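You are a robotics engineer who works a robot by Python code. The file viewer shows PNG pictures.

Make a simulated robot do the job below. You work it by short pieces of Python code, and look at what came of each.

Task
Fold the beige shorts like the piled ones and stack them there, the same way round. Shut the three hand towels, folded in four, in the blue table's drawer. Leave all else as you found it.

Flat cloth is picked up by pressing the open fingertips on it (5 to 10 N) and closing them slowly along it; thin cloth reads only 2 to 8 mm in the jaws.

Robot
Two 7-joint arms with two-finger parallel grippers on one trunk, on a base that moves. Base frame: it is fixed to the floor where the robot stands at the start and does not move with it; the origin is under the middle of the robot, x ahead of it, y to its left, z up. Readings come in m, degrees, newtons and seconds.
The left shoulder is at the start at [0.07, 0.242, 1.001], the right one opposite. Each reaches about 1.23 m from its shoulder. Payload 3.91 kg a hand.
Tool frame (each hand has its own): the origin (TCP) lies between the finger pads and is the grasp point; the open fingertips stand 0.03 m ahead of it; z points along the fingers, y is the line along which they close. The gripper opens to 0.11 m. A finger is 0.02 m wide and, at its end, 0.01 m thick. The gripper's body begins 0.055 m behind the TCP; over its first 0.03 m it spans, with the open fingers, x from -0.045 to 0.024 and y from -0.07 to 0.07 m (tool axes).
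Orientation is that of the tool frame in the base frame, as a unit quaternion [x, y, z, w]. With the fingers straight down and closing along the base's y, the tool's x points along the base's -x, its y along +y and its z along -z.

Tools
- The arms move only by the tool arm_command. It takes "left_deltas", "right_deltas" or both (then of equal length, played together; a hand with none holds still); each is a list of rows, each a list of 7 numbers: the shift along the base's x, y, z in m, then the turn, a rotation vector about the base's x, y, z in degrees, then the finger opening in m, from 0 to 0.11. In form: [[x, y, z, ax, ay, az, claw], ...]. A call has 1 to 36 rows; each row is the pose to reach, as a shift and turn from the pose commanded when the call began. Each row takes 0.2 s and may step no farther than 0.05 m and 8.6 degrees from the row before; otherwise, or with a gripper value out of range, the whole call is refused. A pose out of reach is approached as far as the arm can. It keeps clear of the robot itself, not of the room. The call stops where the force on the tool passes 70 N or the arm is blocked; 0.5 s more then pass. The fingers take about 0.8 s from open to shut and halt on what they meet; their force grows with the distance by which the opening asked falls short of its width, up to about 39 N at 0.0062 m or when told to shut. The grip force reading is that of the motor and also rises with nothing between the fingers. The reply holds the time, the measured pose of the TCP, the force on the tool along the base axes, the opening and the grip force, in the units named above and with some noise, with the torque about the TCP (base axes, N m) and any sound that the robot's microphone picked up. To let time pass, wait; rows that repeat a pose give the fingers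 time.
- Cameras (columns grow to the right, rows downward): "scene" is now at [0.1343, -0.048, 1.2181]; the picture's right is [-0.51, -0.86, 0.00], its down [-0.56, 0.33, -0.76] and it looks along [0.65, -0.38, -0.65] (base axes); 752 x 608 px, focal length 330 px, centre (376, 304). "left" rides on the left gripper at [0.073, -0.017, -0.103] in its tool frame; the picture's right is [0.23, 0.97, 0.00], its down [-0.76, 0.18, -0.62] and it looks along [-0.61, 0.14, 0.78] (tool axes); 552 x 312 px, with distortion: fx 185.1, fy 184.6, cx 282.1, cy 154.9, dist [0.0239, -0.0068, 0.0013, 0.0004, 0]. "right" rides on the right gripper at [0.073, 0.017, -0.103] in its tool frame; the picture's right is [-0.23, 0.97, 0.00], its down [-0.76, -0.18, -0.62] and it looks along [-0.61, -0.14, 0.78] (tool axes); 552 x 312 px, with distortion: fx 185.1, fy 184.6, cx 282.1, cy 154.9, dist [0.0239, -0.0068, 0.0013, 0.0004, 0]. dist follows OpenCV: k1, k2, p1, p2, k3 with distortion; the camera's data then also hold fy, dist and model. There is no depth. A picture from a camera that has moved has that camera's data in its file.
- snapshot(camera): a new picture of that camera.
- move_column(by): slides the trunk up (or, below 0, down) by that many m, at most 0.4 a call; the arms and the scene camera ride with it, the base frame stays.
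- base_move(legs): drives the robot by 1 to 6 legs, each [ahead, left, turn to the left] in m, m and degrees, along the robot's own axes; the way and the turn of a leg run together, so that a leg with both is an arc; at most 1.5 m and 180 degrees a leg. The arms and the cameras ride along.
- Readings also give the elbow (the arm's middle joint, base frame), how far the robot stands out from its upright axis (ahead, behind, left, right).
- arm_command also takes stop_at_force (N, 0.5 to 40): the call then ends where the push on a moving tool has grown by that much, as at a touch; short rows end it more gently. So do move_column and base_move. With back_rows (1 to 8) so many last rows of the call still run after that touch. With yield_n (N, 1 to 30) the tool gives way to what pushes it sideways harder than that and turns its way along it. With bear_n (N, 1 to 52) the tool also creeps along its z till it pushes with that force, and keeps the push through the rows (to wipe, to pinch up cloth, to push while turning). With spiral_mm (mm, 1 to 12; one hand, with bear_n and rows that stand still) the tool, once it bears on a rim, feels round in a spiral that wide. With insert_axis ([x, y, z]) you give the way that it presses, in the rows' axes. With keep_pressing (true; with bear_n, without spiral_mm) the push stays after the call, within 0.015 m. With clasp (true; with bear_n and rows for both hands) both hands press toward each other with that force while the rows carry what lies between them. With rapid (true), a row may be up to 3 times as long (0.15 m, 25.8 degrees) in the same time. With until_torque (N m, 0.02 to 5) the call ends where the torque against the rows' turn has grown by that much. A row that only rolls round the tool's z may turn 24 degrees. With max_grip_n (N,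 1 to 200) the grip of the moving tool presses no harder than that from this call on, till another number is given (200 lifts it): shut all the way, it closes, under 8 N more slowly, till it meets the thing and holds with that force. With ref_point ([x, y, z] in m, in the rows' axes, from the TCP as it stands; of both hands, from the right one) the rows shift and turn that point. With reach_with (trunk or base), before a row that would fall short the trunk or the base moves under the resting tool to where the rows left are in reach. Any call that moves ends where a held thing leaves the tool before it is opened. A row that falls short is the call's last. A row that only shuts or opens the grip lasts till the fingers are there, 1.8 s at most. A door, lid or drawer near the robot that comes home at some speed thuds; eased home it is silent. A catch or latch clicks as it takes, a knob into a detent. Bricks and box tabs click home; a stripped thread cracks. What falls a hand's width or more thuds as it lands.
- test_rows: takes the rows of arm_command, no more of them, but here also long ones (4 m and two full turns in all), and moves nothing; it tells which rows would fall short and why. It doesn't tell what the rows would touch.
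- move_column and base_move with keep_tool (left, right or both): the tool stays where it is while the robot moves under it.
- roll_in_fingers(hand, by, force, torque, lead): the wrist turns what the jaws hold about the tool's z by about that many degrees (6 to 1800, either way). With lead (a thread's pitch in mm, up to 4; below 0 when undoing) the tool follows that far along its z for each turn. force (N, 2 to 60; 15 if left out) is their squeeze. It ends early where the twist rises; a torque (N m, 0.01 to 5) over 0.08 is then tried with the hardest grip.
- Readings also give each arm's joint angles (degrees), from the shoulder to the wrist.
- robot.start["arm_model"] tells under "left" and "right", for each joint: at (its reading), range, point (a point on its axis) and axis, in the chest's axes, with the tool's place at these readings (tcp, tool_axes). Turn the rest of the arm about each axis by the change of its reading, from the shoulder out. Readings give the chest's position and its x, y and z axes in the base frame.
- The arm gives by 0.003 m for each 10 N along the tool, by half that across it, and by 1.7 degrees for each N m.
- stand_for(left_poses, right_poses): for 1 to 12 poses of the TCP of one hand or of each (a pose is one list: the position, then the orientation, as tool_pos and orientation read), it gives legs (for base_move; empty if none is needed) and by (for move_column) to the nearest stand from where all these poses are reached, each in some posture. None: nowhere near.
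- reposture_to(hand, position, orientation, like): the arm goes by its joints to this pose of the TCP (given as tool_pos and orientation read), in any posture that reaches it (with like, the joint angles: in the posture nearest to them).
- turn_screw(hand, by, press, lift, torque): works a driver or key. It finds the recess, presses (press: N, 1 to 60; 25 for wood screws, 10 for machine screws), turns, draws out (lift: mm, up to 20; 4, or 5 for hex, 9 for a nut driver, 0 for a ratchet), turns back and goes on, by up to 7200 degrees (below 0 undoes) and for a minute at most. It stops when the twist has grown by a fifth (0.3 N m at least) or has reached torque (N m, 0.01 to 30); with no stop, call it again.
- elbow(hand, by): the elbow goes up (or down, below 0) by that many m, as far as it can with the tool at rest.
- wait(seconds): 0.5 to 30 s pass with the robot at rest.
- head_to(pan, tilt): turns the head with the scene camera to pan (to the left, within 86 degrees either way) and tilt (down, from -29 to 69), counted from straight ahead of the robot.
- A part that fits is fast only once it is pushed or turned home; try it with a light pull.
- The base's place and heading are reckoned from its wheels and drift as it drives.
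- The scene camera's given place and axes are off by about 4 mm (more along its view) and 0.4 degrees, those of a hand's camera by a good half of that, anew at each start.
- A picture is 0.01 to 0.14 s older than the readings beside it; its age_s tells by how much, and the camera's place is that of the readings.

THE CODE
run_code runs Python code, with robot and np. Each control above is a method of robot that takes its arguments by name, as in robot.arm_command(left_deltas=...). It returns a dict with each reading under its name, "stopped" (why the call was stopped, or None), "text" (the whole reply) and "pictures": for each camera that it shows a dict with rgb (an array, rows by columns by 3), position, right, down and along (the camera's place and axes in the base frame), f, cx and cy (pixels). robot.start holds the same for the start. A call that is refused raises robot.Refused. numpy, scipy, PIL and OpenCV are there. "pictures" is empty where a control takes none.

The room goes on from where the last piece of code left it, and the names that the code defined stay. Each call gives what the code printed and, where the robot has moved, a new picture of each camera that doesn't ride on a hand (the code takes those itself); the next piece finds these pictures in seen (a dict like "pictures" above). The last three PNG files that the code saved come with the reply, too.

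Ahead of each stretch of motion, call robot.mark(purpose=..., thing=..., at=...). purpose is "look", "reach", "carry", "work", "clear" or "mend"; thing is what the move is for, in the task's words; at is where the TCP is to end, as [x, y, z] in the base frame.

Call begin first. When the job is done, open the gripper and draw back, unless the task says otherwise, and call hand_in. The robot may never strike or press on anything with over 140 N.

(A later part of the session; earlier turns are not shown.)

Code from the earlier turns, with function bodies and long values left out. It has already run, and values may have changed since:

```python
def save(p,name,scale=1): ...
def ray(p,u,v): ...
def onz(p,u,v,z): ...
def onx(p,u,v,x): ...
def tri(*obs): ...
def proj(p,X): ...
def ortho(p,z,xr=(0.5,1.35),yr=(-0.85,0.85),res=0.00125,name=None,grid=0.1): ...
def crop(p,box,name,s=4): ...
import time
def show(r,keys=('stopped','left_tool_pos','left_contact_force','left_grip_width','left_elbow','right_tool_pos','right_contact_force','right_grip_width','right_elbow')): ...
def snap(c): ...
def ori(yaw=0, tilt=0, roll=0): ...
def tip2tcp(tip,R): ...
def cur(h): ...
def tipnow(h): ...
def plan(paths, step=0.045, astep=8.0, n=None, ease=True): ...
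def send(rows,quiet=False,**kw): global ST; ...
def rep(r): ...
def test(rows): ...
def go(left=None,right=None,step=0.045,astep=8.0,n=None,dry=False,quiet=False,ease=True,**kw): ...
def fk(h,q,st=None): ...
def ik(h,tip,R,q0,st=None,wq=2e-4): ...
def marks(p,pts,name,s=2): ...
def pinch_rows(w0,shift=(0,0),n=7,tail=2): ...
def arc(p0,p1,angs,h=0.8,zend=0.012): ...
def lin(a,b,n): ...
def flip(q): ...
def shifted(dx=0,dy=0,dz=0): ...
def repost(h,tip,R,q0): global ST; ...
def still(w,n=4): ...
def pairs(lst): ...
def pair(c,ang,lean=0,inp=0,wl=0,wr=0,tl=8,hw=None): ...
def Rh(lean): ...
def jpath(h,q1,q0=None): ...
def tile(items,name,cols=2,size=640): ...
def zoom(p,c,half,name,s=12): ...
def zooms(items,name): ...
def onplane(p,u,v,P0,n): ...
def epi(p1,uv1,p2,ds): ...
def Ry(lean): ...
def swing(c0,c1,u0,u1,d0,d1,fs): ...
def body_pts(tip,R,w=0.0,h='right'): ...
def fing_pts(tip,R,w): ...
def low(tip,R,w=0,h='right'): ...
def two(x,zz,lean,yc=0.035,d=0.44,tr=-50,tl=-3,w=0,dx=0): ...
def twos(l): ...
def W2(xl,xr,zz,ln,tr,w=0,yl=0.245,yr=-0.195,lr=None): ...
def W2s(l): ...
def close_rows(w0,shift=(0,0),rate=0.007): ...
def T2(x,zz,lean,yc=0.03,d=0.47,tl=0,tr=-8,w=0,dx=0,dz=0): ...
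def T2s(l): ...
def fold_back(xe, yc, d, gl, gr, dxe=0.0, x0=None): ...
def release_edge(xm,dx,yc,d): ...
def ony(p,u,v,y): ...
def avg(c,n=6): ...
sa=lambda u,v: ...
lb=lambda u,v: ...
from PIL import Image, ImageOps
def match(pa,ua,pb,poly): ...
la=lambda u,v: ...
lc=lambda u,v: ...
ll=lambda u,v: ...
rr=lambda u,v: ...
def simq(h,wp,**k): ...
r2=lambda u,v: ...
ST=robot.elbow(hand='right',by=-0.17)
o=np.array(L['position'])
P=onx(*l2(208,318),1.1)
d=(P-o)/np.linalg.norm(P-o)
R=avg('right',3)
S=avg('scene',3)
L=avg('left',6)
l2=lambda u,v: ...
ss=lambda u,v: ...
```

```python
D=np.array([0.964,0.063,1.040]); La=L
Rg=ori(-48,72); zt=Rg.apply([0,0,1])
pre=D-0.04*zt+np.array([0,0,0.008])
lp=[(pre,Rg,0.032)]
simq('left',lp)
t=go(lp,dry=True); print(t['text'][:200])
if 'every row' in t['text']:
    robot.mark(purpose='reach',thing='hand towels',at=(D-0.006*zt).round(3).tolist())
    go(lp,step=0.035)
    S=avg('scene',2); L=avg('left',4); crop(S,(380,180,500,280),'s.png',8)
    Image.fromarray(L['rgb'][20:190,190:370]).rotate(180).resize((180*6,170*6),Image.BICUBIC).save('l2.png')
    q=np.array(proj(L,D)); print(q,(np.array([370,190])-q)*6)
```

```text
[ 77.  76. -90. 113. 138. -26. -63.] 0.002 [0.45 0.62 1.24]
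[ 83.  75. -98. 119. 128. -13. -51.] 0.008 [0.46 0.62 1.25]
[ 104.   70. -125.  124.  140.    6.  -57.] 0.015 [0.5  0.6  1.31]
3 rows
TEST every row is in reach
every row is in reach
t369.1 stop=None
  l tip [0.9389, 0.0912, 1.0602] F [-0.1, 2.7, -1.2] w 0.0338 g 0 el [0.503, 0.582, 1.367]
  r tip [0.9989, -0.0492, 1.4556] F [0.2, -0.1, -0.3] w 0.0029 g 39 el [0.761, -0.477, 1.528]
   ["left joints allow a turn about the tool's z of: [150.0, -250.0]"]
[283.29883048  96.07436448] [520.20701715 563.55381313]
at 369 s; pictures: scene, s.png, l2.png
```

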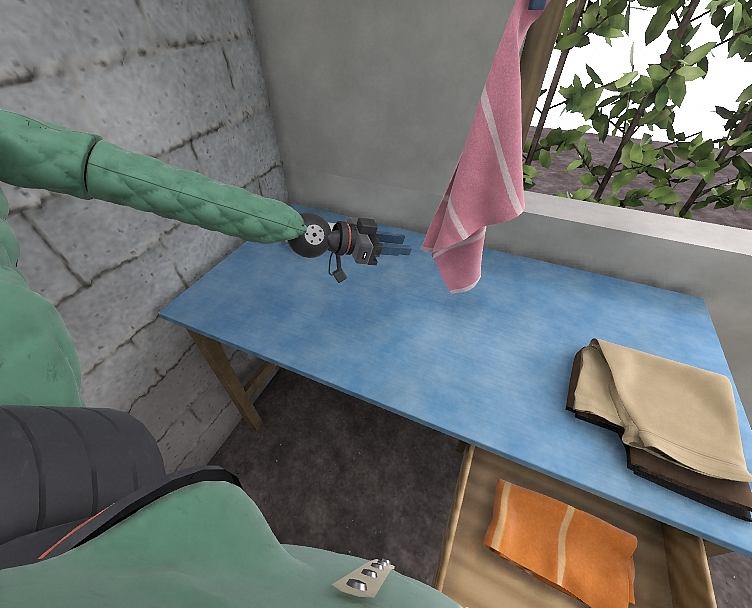

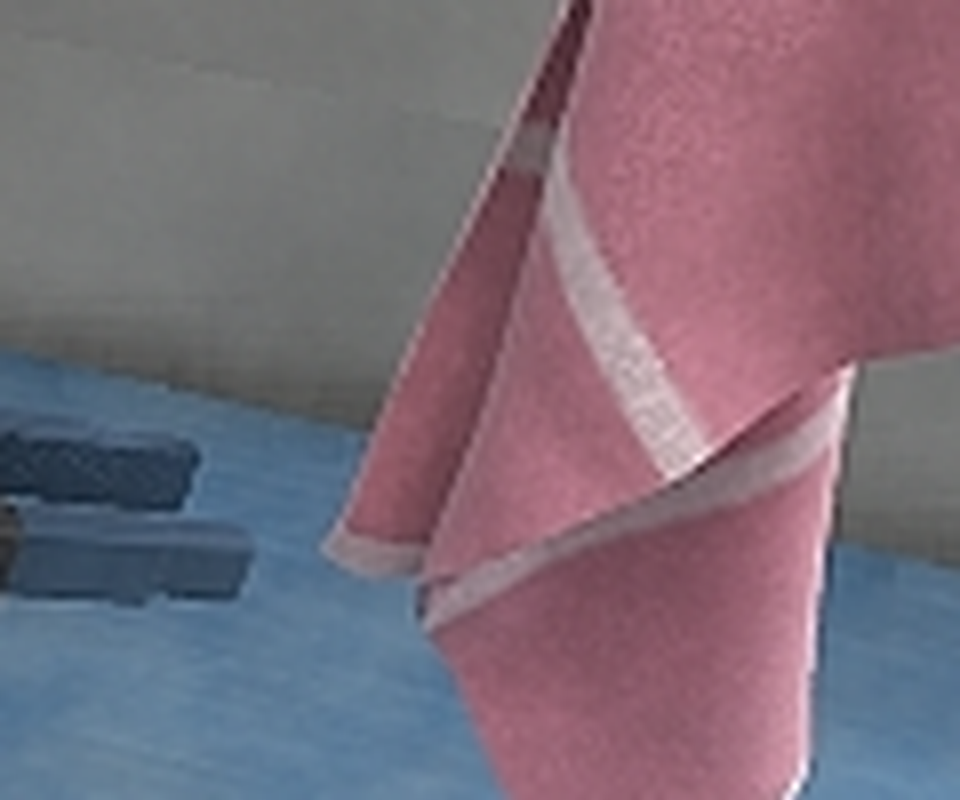

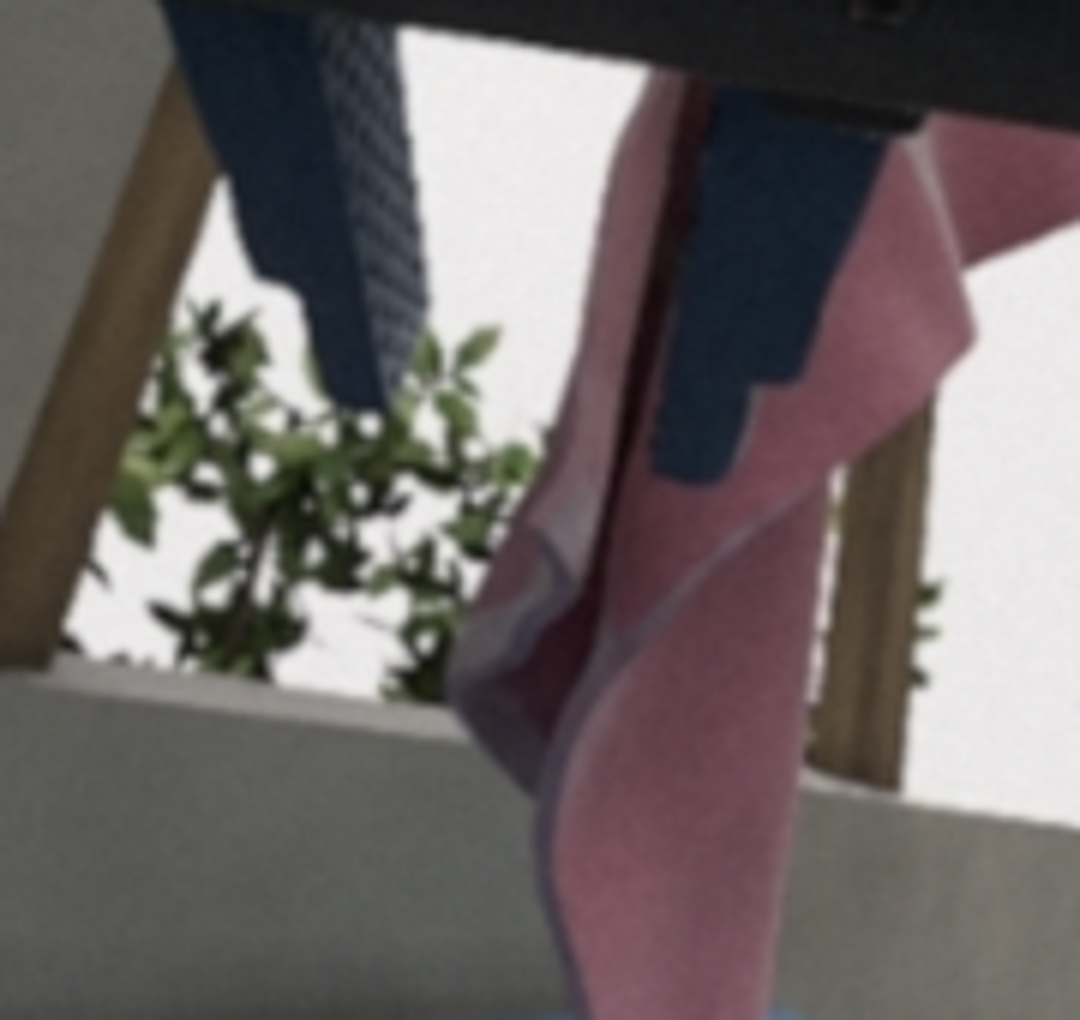

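```python
l2=lambda u,v:(L,370-u/6,190-v/6); ss=lambda u,v:(S,380+u/8,180+v/8)
tip=tipnow('left'); Rm=cur('left')[1]
def tl(P): return (Rm.inv().apply(P-tip)*1000).round(1)
def on_ray(p,uv,P):
    o=np.array(p['position']); Q=onx(p,*uv,P[0]); d=(Q-o)/np.linalg.norm(Q-o); return o+d*((P-o)@d)
for nm,a,b in [('corner',(528,522),(322,548)),('bulge',(575,592),(368,578)),('edge',(545,630),(415,575)),('front',(603,645),(422,595)),('front2',(560,720),(428,632))]:
    P,e=tri(l2(*a),ss(*b)); P2=on_ray(L,l2(*a)[1:],P); print(nm,P2.round(4),e,tl(P2))
sS=[ss(*q)[1:] for q in [(322,548),(350,505),(400,390),(460,260),(520,110)]]
for q in [(540,490),(550,440),(580,340),(600,210)]:
    P=match(L,l2(*q)[1:],S,sS); print('long',P,tl(P[0]))
sS=[ss(*q)[1:] for q in [(422,590),(470,440),(510,310),(550,160)]]
for q in [(605,600),(615,520),(630,440),(655,330)]:
    P=match(L,l2(*q)[1:],S,sS); print('frontridge',P,tl(P[0]))
```

```text
corner [0.9592 0.0676 1.0461] [0.0025, 0.0025] [ 3.9 -0.8 33.9]
bulge [0.9608 0.0527 1.0378] [0.0019, 0.0019] [ 8.1 -9.6 48. ]
edge [0.9761 0.0427 1.031 ] [0.0016, 0.0016] [ 9.2 -5.1 66.9]
front [0.9669 0.0372 1.0308] [0.0012, 0.0012] [ 10.  -15.6  64.9]
front2 [0.9742 0.0366 1.0172] [0.0031, 0.0031] [ 21.3 -10.6  74.3]
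long (array([0.9652, 0.061 , 1.0522]), np.float64(0.0), array([423.5, 243.5])) [-4.6 -0.8 40.5]
long (array([0.967 , 0.0591, 1.0608]), np.float64(0.0004), array([425. , 240.2])) [-13.6  -0.7  40.4]
long (array([0.9698, 0.0545, 1.0806]), np.float64(0.0002), array([428.3, 232.6])) [-34.1  -1.7  39.4]
long (array([0.9797, 0.0473, 1.1109]), np.float64(0.0), array([434.5, 219. ])) [-66.6   0.8  41.5]
frontridge (array([0.9699, 0.0358, 1.0384]), np.float64(0.0003), array([434., 250.])) [  1.8 -14.3  65.5]
frontridge (array([0.9717, 0.0345, 1.0521]), np.float64(0.0003), array([435.6, 245. ])) [-11.9 -13.8  63.4]
frontridge (array([0.9738, 0.0326, 1.0679]), np.float64(0.0), array([437.6, 238.8])) [-27.8 -13.5  61.2]
frontridge (array([0.9754, 0.0297, 1.0914]), np.float64(0.0002), array([440.4, 229.6])) [-51.2 -14.2  57.1]
at 369 s; pictures: none, as the robot has not moved
```

```python
T=tip+Rm.apply([-0.005,-0.004,0.057])
go(left=[(T,Rm,0.032)],step=0.022,quiet=True)
L=snap('left'); Image.fromarray(L['rgb'][20:190,190:370]).rotate(180).resize((180*5,170*5),Image.BICUBIC).save('l1.png')
send({'left':still(0,1)})
L=snap('left'); S=snap('scene'); Image.fromarray(L['rgb'][20:190,190:370]).rotate(180).resize((180*5,170*5),Image.BICUBIC).save('l2.png'); crop(S,(380,180,500,280),'s.png',8)
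print(ST['left_joint angles'])
```

```text
t372.1 stop=None
  l tip [0.9729, 0.0477, 1.0478] F [-0.1, 2.7, -1.2] w 0.0028 g 39 el [0.558, 0.555, 1.357]
  r tip [0.9986, -0.0492, 1.4558] F [0.2, 0.0, -0.3] w 0.0029 g 39 el [0.76, -0.477, 1.528]
   ["left joints allow a turn about the tool's z of: [150.0, -250.0]"]
[110.5, 61.0, -134.5, 122.0, 131.5, 13.9, -43.7]
at 372 s; pictures: scene, l1.png, l2.png, s.png
```

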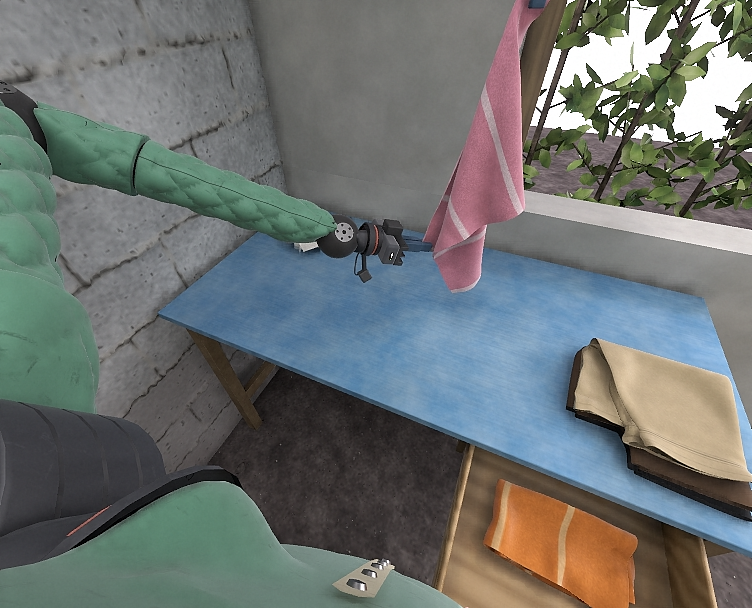

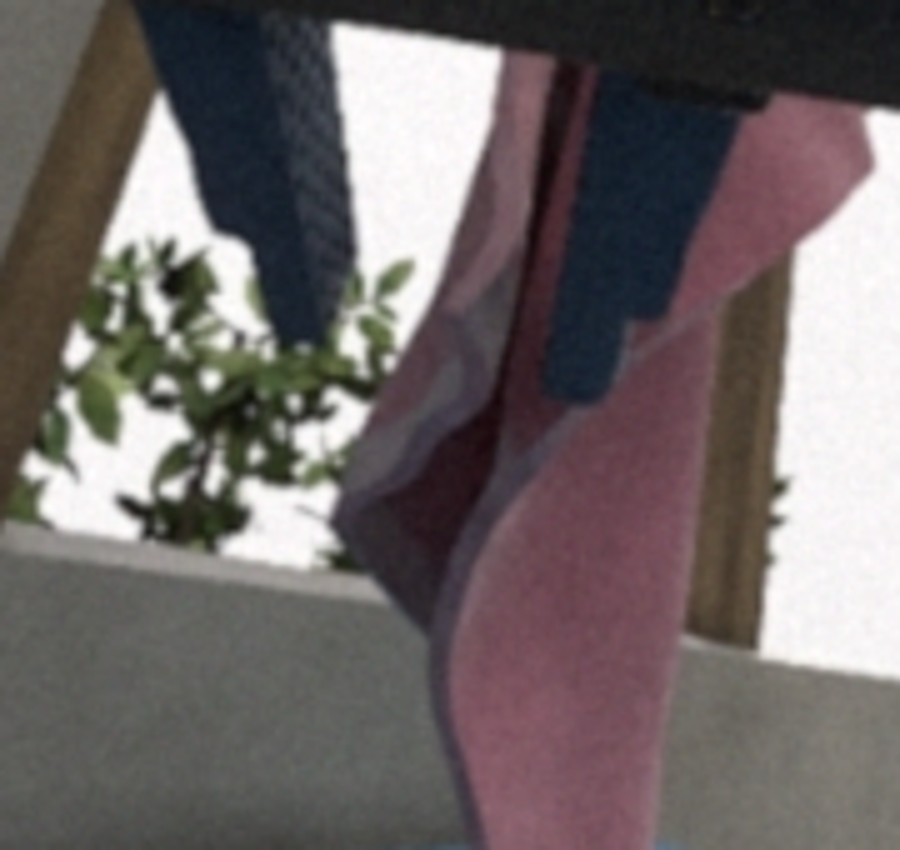

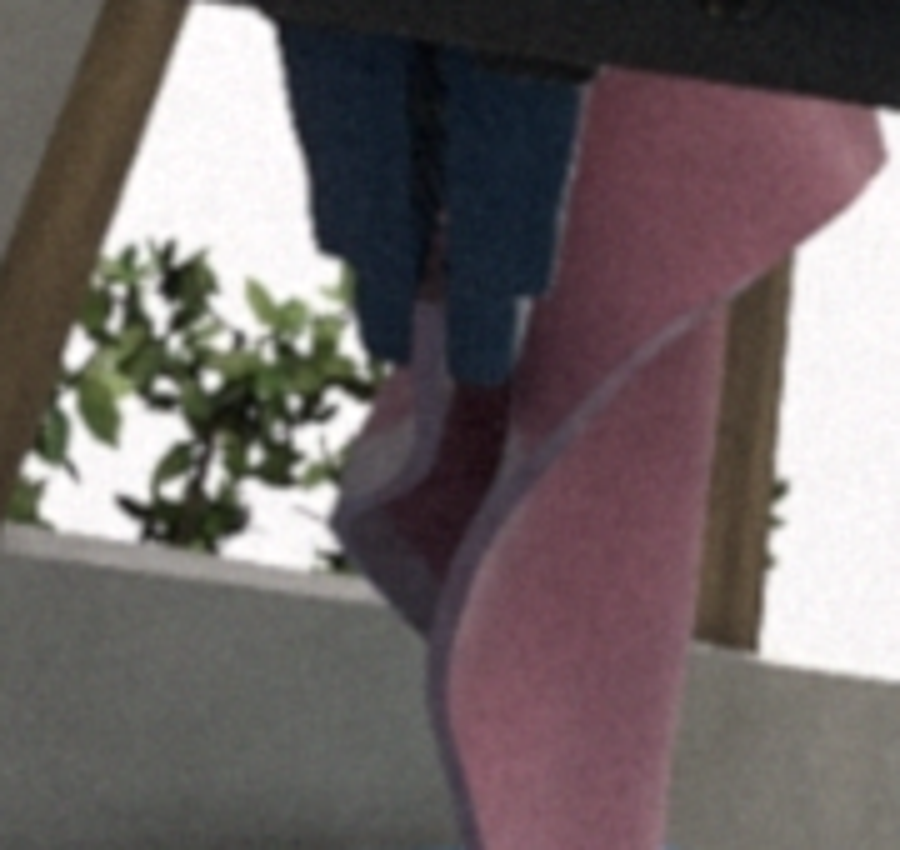

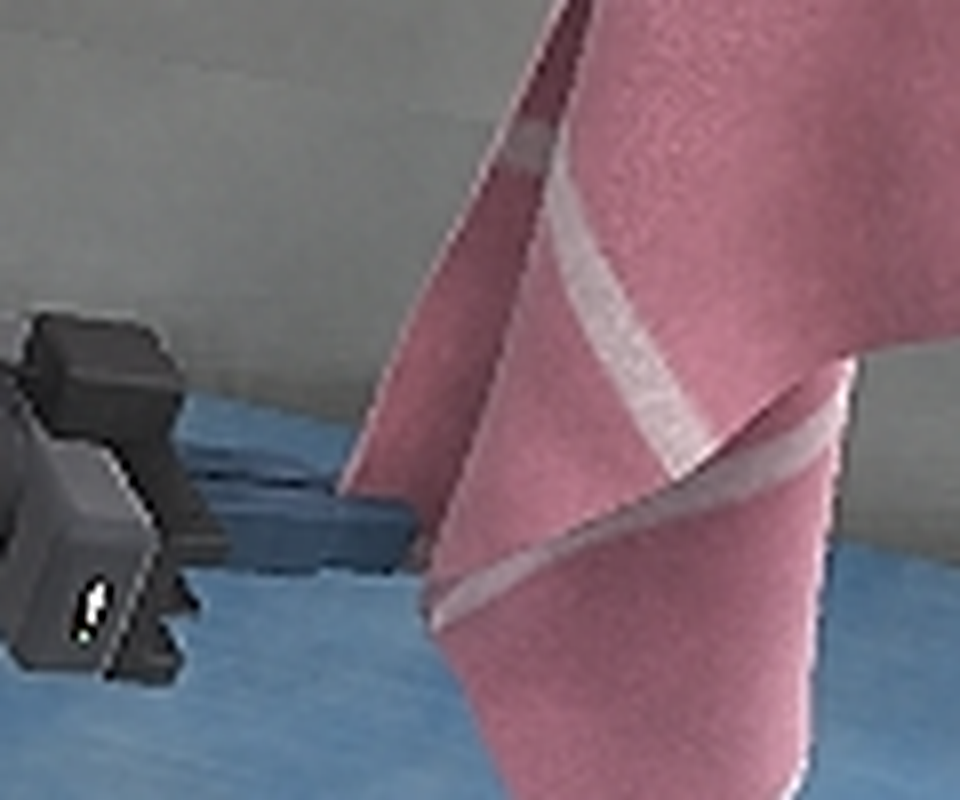

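```python
tl_,tr_=tipnow('left'),tipnow('right')
sw=swing((tl_+tr_)/2,(0.805,0.03,1.14),tl_-tr_,(0,1,0),np.linalg.norm(tl_-tr_),0.445,[0.33,0.66,1.0])
lp=[(sw[0][0],ori(-66,52),0),(sw[1][0],ori(-82,25),0),(sw[2][0],ori(-90,0),0)]
rp=[(sw[0][1],ori(112,-8),0),(sw[1][1],ori(98,-8),0),(sw[2][1],ori(90,-8),0)]
print([np.round(s,3).tolist() for s in sw])
simq('left',lp); print(); simq('right',rp)
t=go(lp,rp,dry=True); print(t['text'][:200])
```

```text
[[[0.916, 0.138, 1.055], [0.936, -0.119, 1.375]], [[0.861, 0.208, 1.086], [0.872, -0.169, 1.27]], [[0.805, 0.253, 1.14], [0.805, -0.193, 1.14]]]
[ 111.   63. -134.  121.  130.    5.  -44.] 0.001 [0.54 0.57 1.35]
[ 113.   66. -133.  120.  130.   -5.  -46.] 0.002 [0.52 0.59 1.35]
[ 115.   68. -133.  120.  130.  -16.  -48.] 0.001 [0.5  0.6  1.35]
[ 118.   70. -133.  118.  130.  -26.  -50.] 0.001 [0.48 0.6  1.35]
[ 122.   70. -136.  118.  126.  -34.  -48.] 0.001 [0.48 0.6  1.36]
[ 126.   70. -138.  118.  122.  -42.  -47.] 0.001 [0.47 0.6  1.38]
[ 130.   70. -139.  118.  119.  -50.  -47.] 0.0 [0.47 0.6  1.39]
[ 133.   69. -140.  119.  117.  -57.  -47.] 0.0 [0.46 0.6  1.4 ]
[ 137.   68. -141.  120.  113.  -63.  -45.] 0.001 [0.46 0.6  1.42]
[ 140.   68. -143.  122.  109.  -69.  -44.] 0.0 [0.45 0.6  1.43]
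[ 143.   67. -144.  124.  107.  -74.  -43.] 0.0 [0.45 0.59 1.44]
[ 145.   66. -145.  125.  105.  -78.  -43.] 0.0 [0.45 0.59 1.46]

[ 117.   16.  -87.   80.  112. -105.  -54.] 0.001 [ 0.76 -0.5   1.52]
[ 117.   19.  -88.   86.  112. -104.  -48.] 0.001 [ 0.76 -0.52  1.52]
[ 117.   22.  -90.   92.  111. -104.  -42.] 0.001 [ 0.75 -0.55  1.52]
[ 116.   25.  -92.   98.  110. -102.  -35.] 0.001 [ 0.75 -0.57  1.51]
[ 115.   28.  -93.  104.  110. -100.  -28.] 0.001 [ 0.74 -0.6   1.49]
[114.  30. -95. 109. 109. -98. -21.] 0.001 [ 0.74 -0.62  1.48]
[113.  32. -96. 113. 108. -95. -16.] 0.0 [ 0.73 -0.63  1.47]
[111.  33. -98. 117. 106. -93. -11.] 0.0 [ 0.73 -0.64  1.45]
[110.  34. -99. 120. 104. -91.  -7.] 0.0 [ 0.73 -0.65  1.44]
[ 108.   34. -101.  123.  102.  -89.   -4.] 0.0 [ 0.74 -0.65  1.42]
12 rows
TEST every row is in reach
every row is in reach
at 374 s; pictures: scene
```

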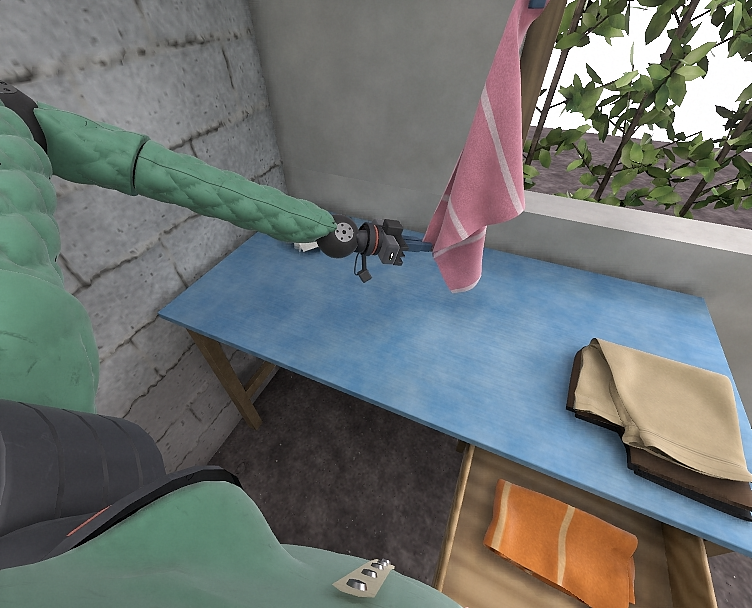

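```python
robot.mark(purpose='work',thing='hand towels',at=[0.805,0.253,1.17])
go(lp,rp,step=0.035,astep=7); print(ST['left_joint angles'],ST['right_joint angles'])
time.sleep(1.0)
S=snap('scene'); L=snap('left'); R=snap('right'); save(L,'l.png',2); save(R,'r.png',2); crop(S,(240,120,680,480),'s.png',2)
```

```text
t376.8 stop=None
  l tip [0.8054, 0.2527, 1.1395] F [-0.2, -0.1, -0.9] w 0.0028 g 39 el [0.441, 0.603, 1.378]
  r tip [0.8045, -0.1925, 1.1399] F [0.3, 0.1, 0.1] w 0.0029 g 39 el [0.728, -0.653, 1.449]
   ["left joints allow a turn about the tool's z of: [130.0, -210.0]", "right joints allow a turn about the tool's z of: [200.0, -170.0]"]
[127.3, 73.3, -121.5, 125.8, 100.6, -87.7, -40.5] [111.9, 32.9, -103.8, 123.0, 103.7, -87.1, -3.7]
at 378 s; pictures: scene, l.png, r.png, s.png
```

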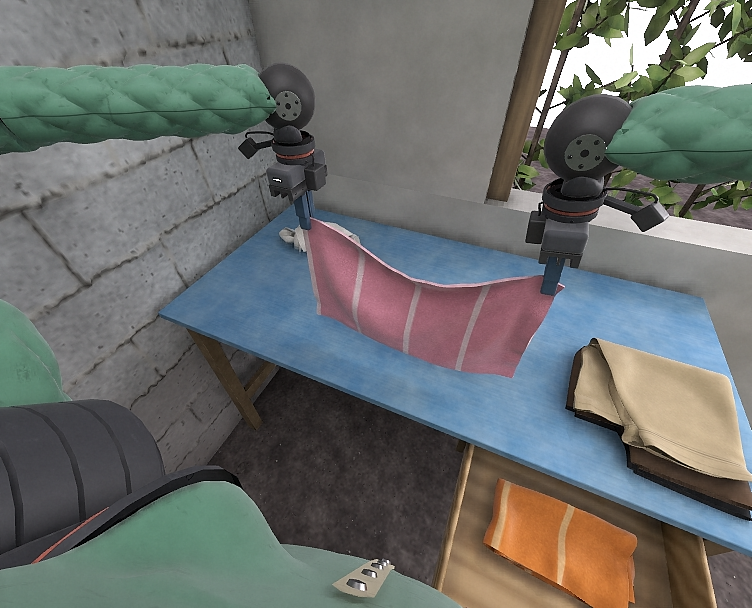

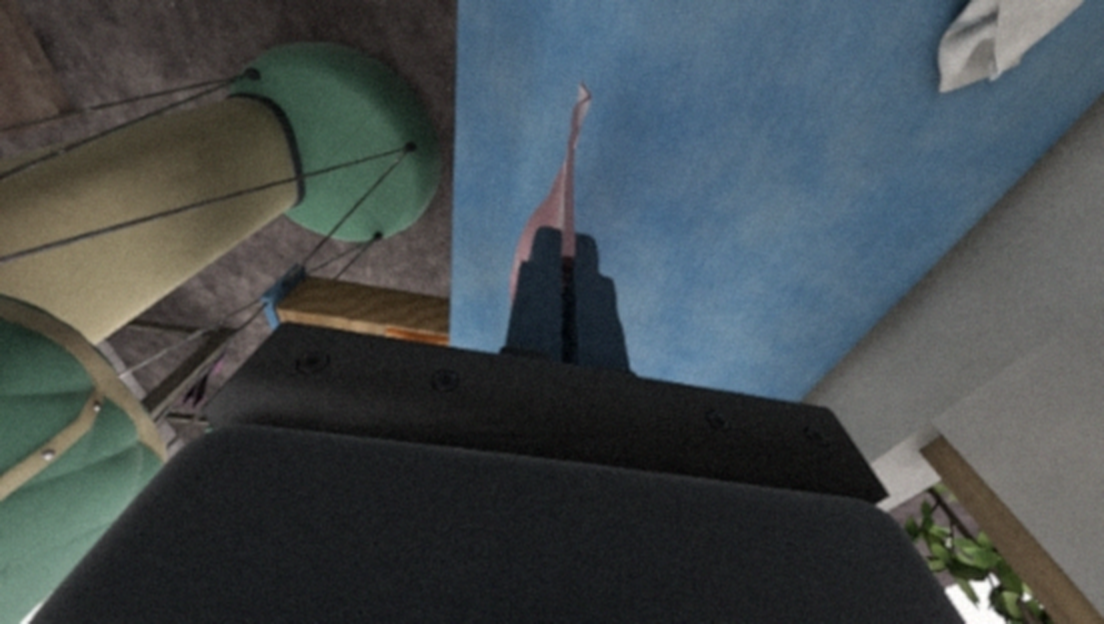

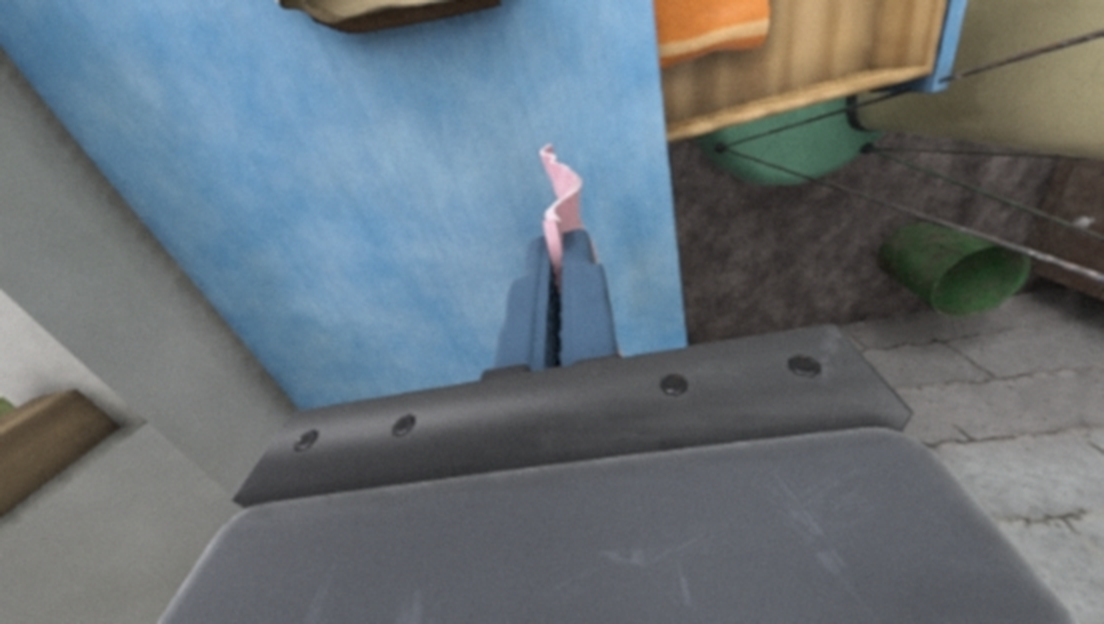

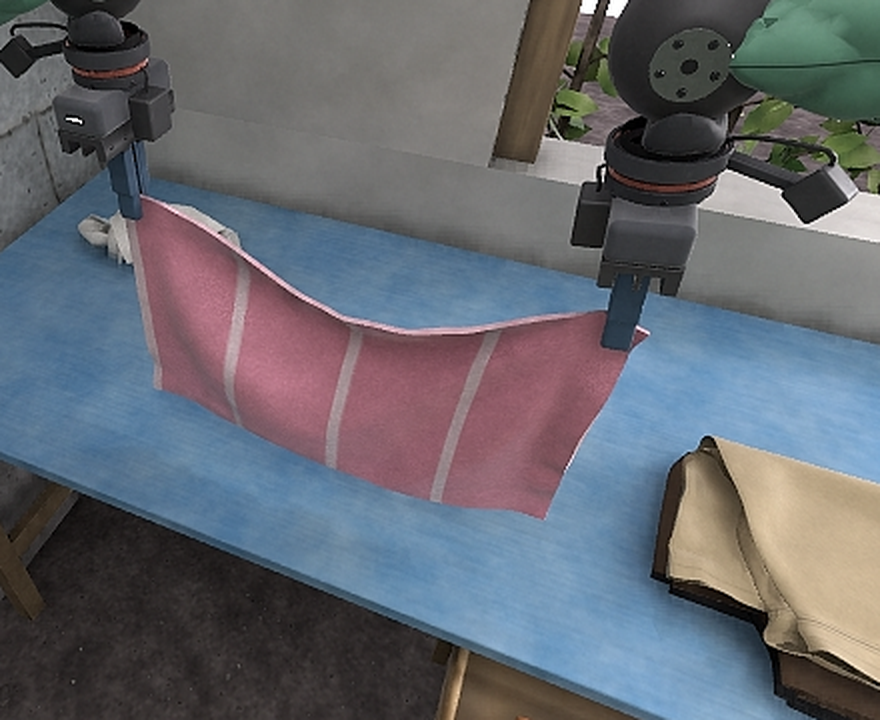

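```python
c=lambda u,v:(S,240+u/2,120+v/2)
print('BL',tri(c(157,388),(L,291.5,42.5)),'BR',tri(c(545,519),(R,273.5,73)))
top=[(143,197),(190,222),(243,255),(300,295),(356,322),(420,332),(495,326),(560,317),(607,311),(648,332)]
for xx in (0.805,0.77):
    print([onx(*c(*q),xx).round(3).tolist() for q in top])
print([onx(*c(*q),0.805).round(3).tolist() for q in [(157,388),(237,425),(332,467),(436,502),(545,519)]])
print([onx(*c(*q),0.795).round(3).tolist() for q in [(133,219),(617,350)]])
crop(S,(520,255,590,325),'a.png',10); crop(S,(280,190,350,260),'b.png',10)
```

```text
BL (array([0.8167, 0.2766, 0.8595]), [0.0004, 0.0004]) BR (array([ 0.8284, -0.2096,  0.8647]), [0.0037, 0.0037])
[[0.805, 0.242, 1.156], [0.805, 0.191, 1.142], [0.805, 0.135, 1.121], [0.805, 0.076, 1.093], [0.805, 0.018, 1.081], [0.805, -0.042, 1.091], [0.805, -0.102, 1.121], [0.805, -0.147, 1.148], [0.805, -0.176, 1.165], [0.805, -0.209, 1.156]]
[[0.77, 0.215, 1.182], [0.77, 0.168, 1.169], [0.77, 0.117, 1.15], [0.77, 0.061, 1.124], [0.77, 0.008, 1.112], [0.77, -0.047, 1.122], [0.77, -0.103, 1.15], [0.77, -0.144, 1.174], [0.77, -0.171, 1.19], [0.77, -0.201, 1.181]]
[[0.805, 0.267, 0.875], [0.805, 0.153, 0.86], [0.805, 0.026, 0.847], [0.805, -0.1, 0.854], [0.805, -0.208, 0.893]]
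[[0.795, 0.25, 1.135], [0.795, -0.193, 1.139]]
at 378 s; pictures: a.png, b.png
```

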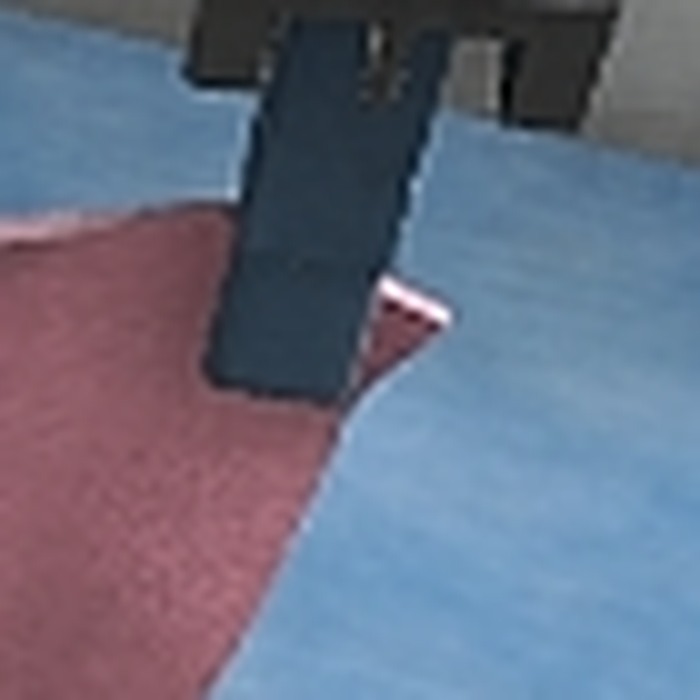

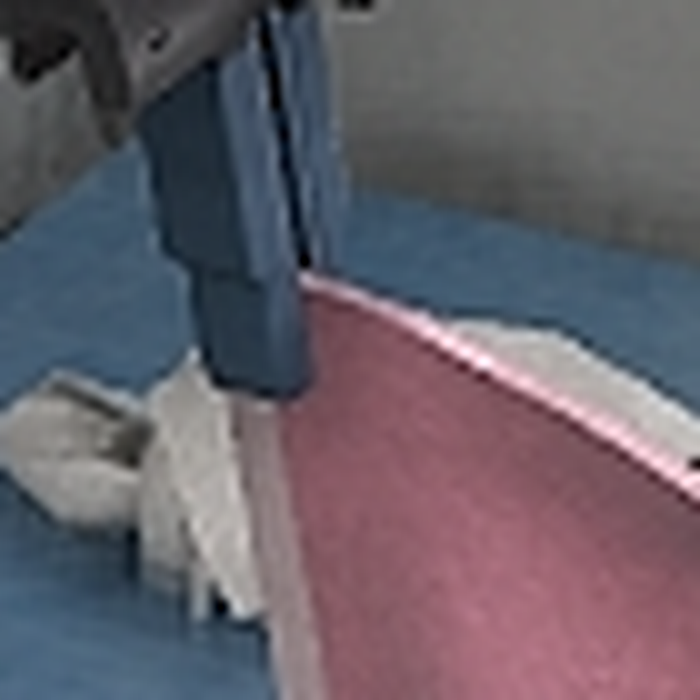

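```python
yc=0.03; d=0.459
def TT(l,tl=0,tr=-18): return T2s([(x,z,ln,yc,d,tl,tr) for x,z,ln in l])
pp=TT([(0.81,1.10,0),(0.845,1.068,-3),(0.915,1.032,-5),(0.99,0.978,-5),(1.06,0.932,0)])
t=go(*pp,step=0.025,dry=True); print(t['text'][:200])
if 'every row' in t['text']:
    robot.mark(purpose='work',thing='hand towels',at=[1.06,0.26,0.962])
    go(*pp,step=0.025)
    S=avg('scene',2); L=snap('left'); R=snap('right'); crop(S,(260,180,600,420),'s.png',3)
    ortho(S,0.803,(0.75,1.25),(-0.35,0.4),0.0007,'o.png',0.05)
```

```text
14 rows
TEST every row is in reach
every row is in reach
t384.5 stop=None
  l tip [1.0612, 0.2592, 0.9321] F [-0.1, 0.2, -0.4] w 0.0028 g 39 el [0.646, 0.491, 1.349]
  r tip [1.0613, -0.1999, 0.9315] F [-0.2, 0.3, 0.2] w 0.0029 g 39 el [0.806, -0.534, 1.332]
   ["left joints allow a turn about the tool's z of: [110.0, -230.0]", "right joints allow a turn about the tool's z of: [200.0, -140.0]"]
at 385 s; pictures: scene, s.png, o.png
```

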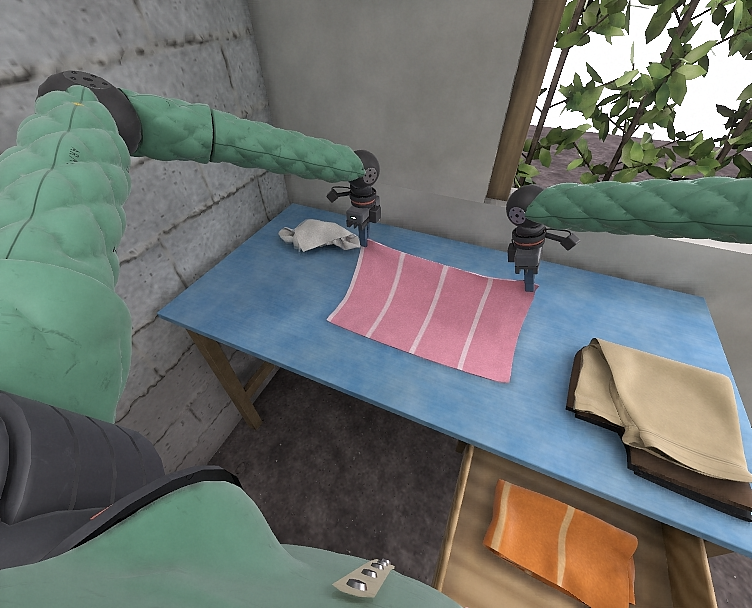

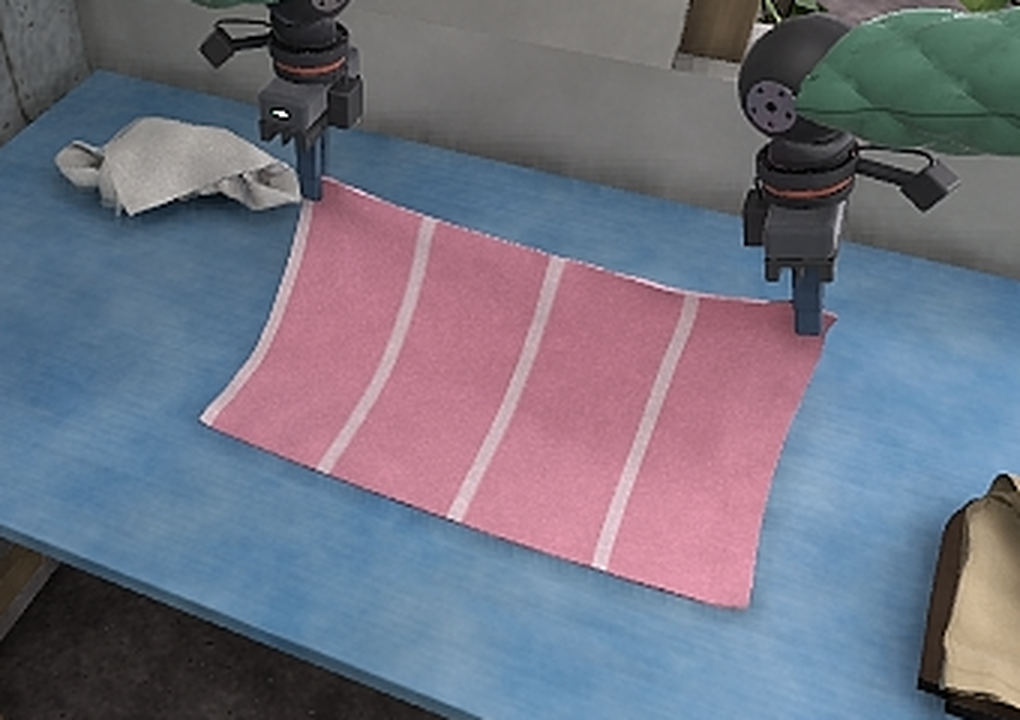

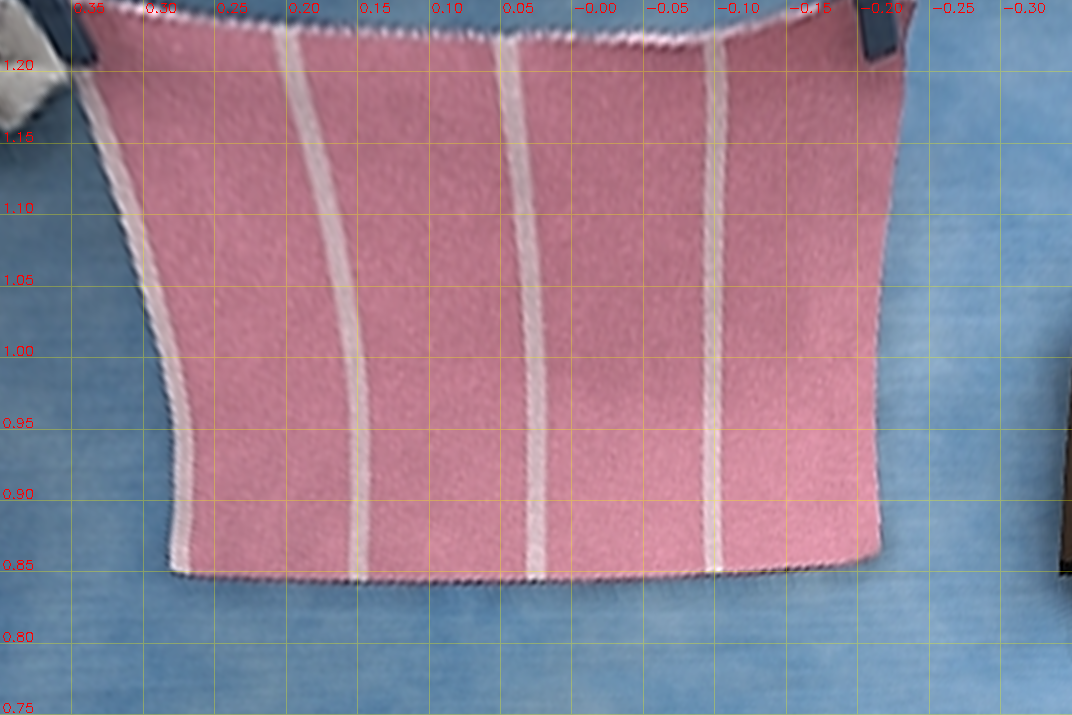

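```python
yc=0.034; d=0.461
def fold2(xe,yc,d,gl,gr,dxe=0.0,tl=(0,0,0),tr=(-8,-6,-4)):
    xl=xe+dxe+gl+0.003;xr=xe-dxe+gr+0.003;xm=(xl+xr)/2;dx=(xl-xr)/2
    return T2s([(xm+0.115,0.925,15,yc,d,tl[0],tr[0],0,dx/2),(xm+0.057,0.873,32,yc,d,tl[1],tr[1],0,dx),(xm,0.826,45,yc,d,tl[2],tr[2],0,dx)]),xm,dx
pp,xm,dx=fold2(0.85,yc,d,0.021,0.022,-0.002,tr=(-18,-16,-14))
print(xm,dx,low(*pp[0][-1][:2],0.02,'left'),low(*pp[1][-1][:2],0.02,'right'))
t=go(*pp,step=0.022,dry=True); print(t['text'][:200])
if 'every row' in t['text']:
    robot.mark(purpose='work',thing='hand towels',at=[round(xm+0.02,3),0.264,0.847])
    go(*pp,step=0.022)
    S=avg('scene',2); L=snap('left'); R=snap('right'); crop(S,(260,220,600,440),'s.png',3)
    ortho(S,0.806,(0.75,1.15),(-0.35,0.4),0.0007,'o.png',0.05); tile([L,R],'t.png') if False else None; save(L,'l.png',2)
```

```text
0.8745 -0.0025000000000000022 (np.float64(0.837), np.float64(0.812)) (np.float64(0.83), np.float64(0.81))
11 rows
TEST every row is in reach
every row is in reach
t387.4 stop=None
  l tip [0.8707, 0.2642, 0.8265] F [-0.1, 2.0, 0.1] w 0.0028 g 40 el [0.454, 0.607, 1.246]
  r tip [0.8769, -0.1962, 0.8262] F [0.0, -0.1, 0.2] w 0.0029 g 39 el [0.801, -0.557, 1.257]
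   ["left joints allow a turn about the tool's z of: [180.0, -180.0]", "right joints allow a turn about the tool's z of: [240.0, -220.0]"]
at 387 s; pictures: scene, s.png, o.png, l.png
```

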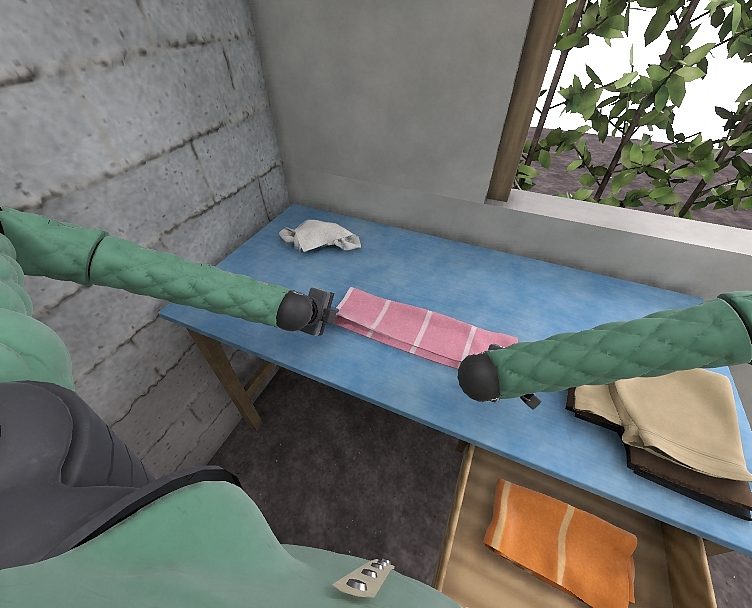

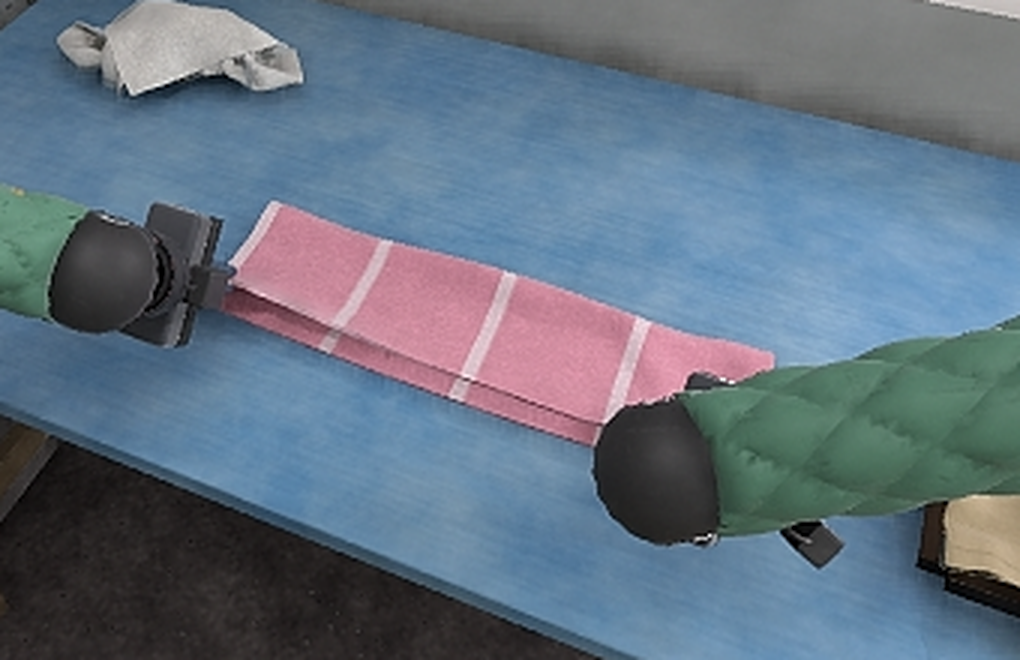

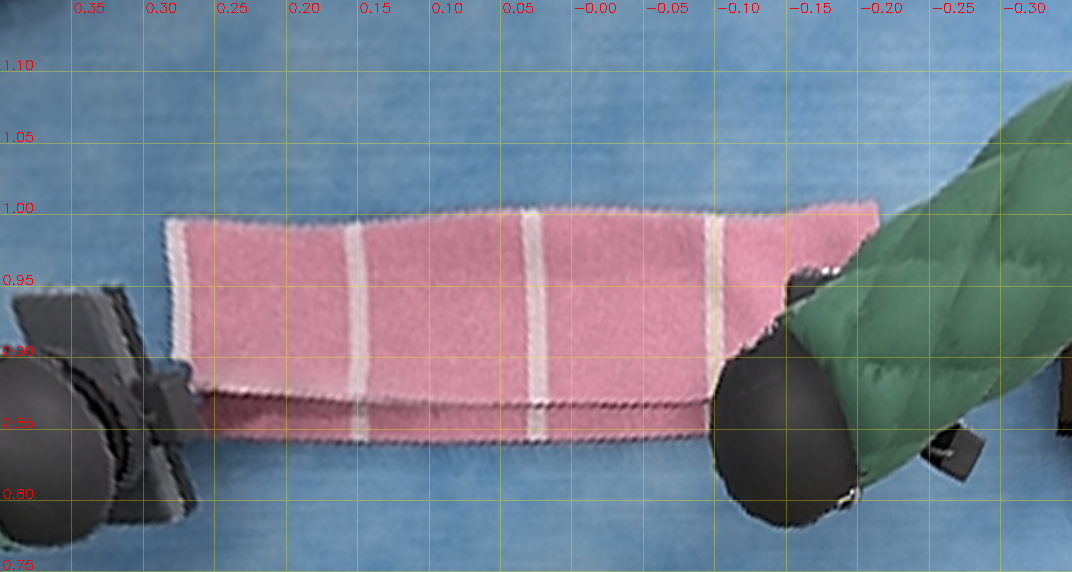

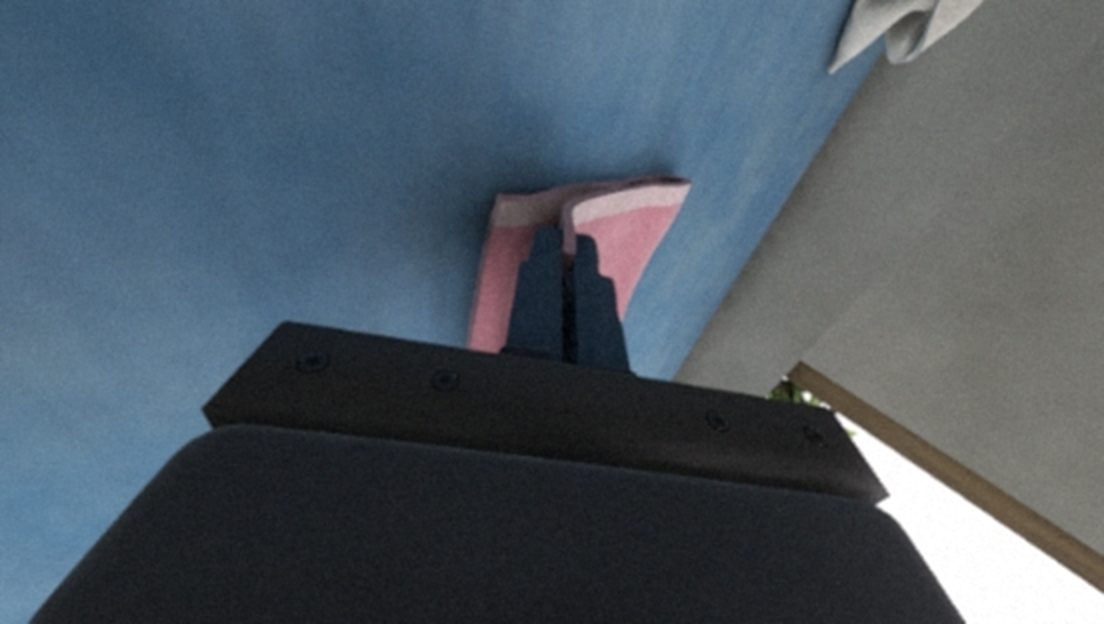

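```python
def release2(xm,dx,yc,d,tl=0,tr=-4):
    robot.mark(purpose='clear',thing='hand towels',at=[0.9,round(yc+0.03,3),0.95])
    go(*T2s([(xm-0.006,0.828,45,yc,d,tl,tr,0.02,dx)]),n=3,quiet=True)
    l1,r1=T2(xm-0.033,0.846,45,yc,d+0.015,tl,tr,0.03,dx)
    lp=[l1,([xm-0.04,yc+0.2,0.90],Ry(25)*ori(-65,0),0.05),([0.90,yc+0.03,0.92],ori(-5,0),0.09)]
    rp=[r1,([xm-0.03,yc-0.28,0.92],Ry(25)*ori(80,0),0.04),([0.95,-0.36,1.06],ori(45,10),0.04)]
    t=go(lp,rp,step=0.035,dry=True); print(t['text'][:200])
    if 'every row' in t['text']: return go(lp,rp,step=0.035)
release2(xm,dx,yc,d,0,-14)
print(ST['left_joint angles'],ST['right_joint angles'])
S=avg('scene',2); L=avg('left',2); crop(S,(260,220,600,440),'s.png',3)
ortho(S,0.806,(0.75,1.15),(-0.35,0.4),0.0007,'o.png',0.05); save(L,'l.png',2)
```

```text
14 rows
TEST every row is in reach
every row is in reach
t392.3 stop=None
  l tip [0.9006, 0.0646, 0.919] F [-0.2, -0.1, -0.4] w 0.0896 g 0 el [0.656, 0.488, 1.277]
  r tip [0.9502, -0.3599, 1.0595] F [0.1, 0.3, 0.4] w 0.0389 g 0 el [0.635, -0.797, 1.362]
   ["left joints allow a turn about the tool's z of: [230.0, -110.0]", "right joints allow a turn about the tool's z of: [150.0, -180.0]"]
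[91.1, 50.2, -106.8, 115.1, 83.4, -75.0, 60.7] [105.0, 52.4, -108.3, 114.6, 92.4, -70.6, 16.3]
at 392 s; pictures: scene, s.png, o.png, l.png
```

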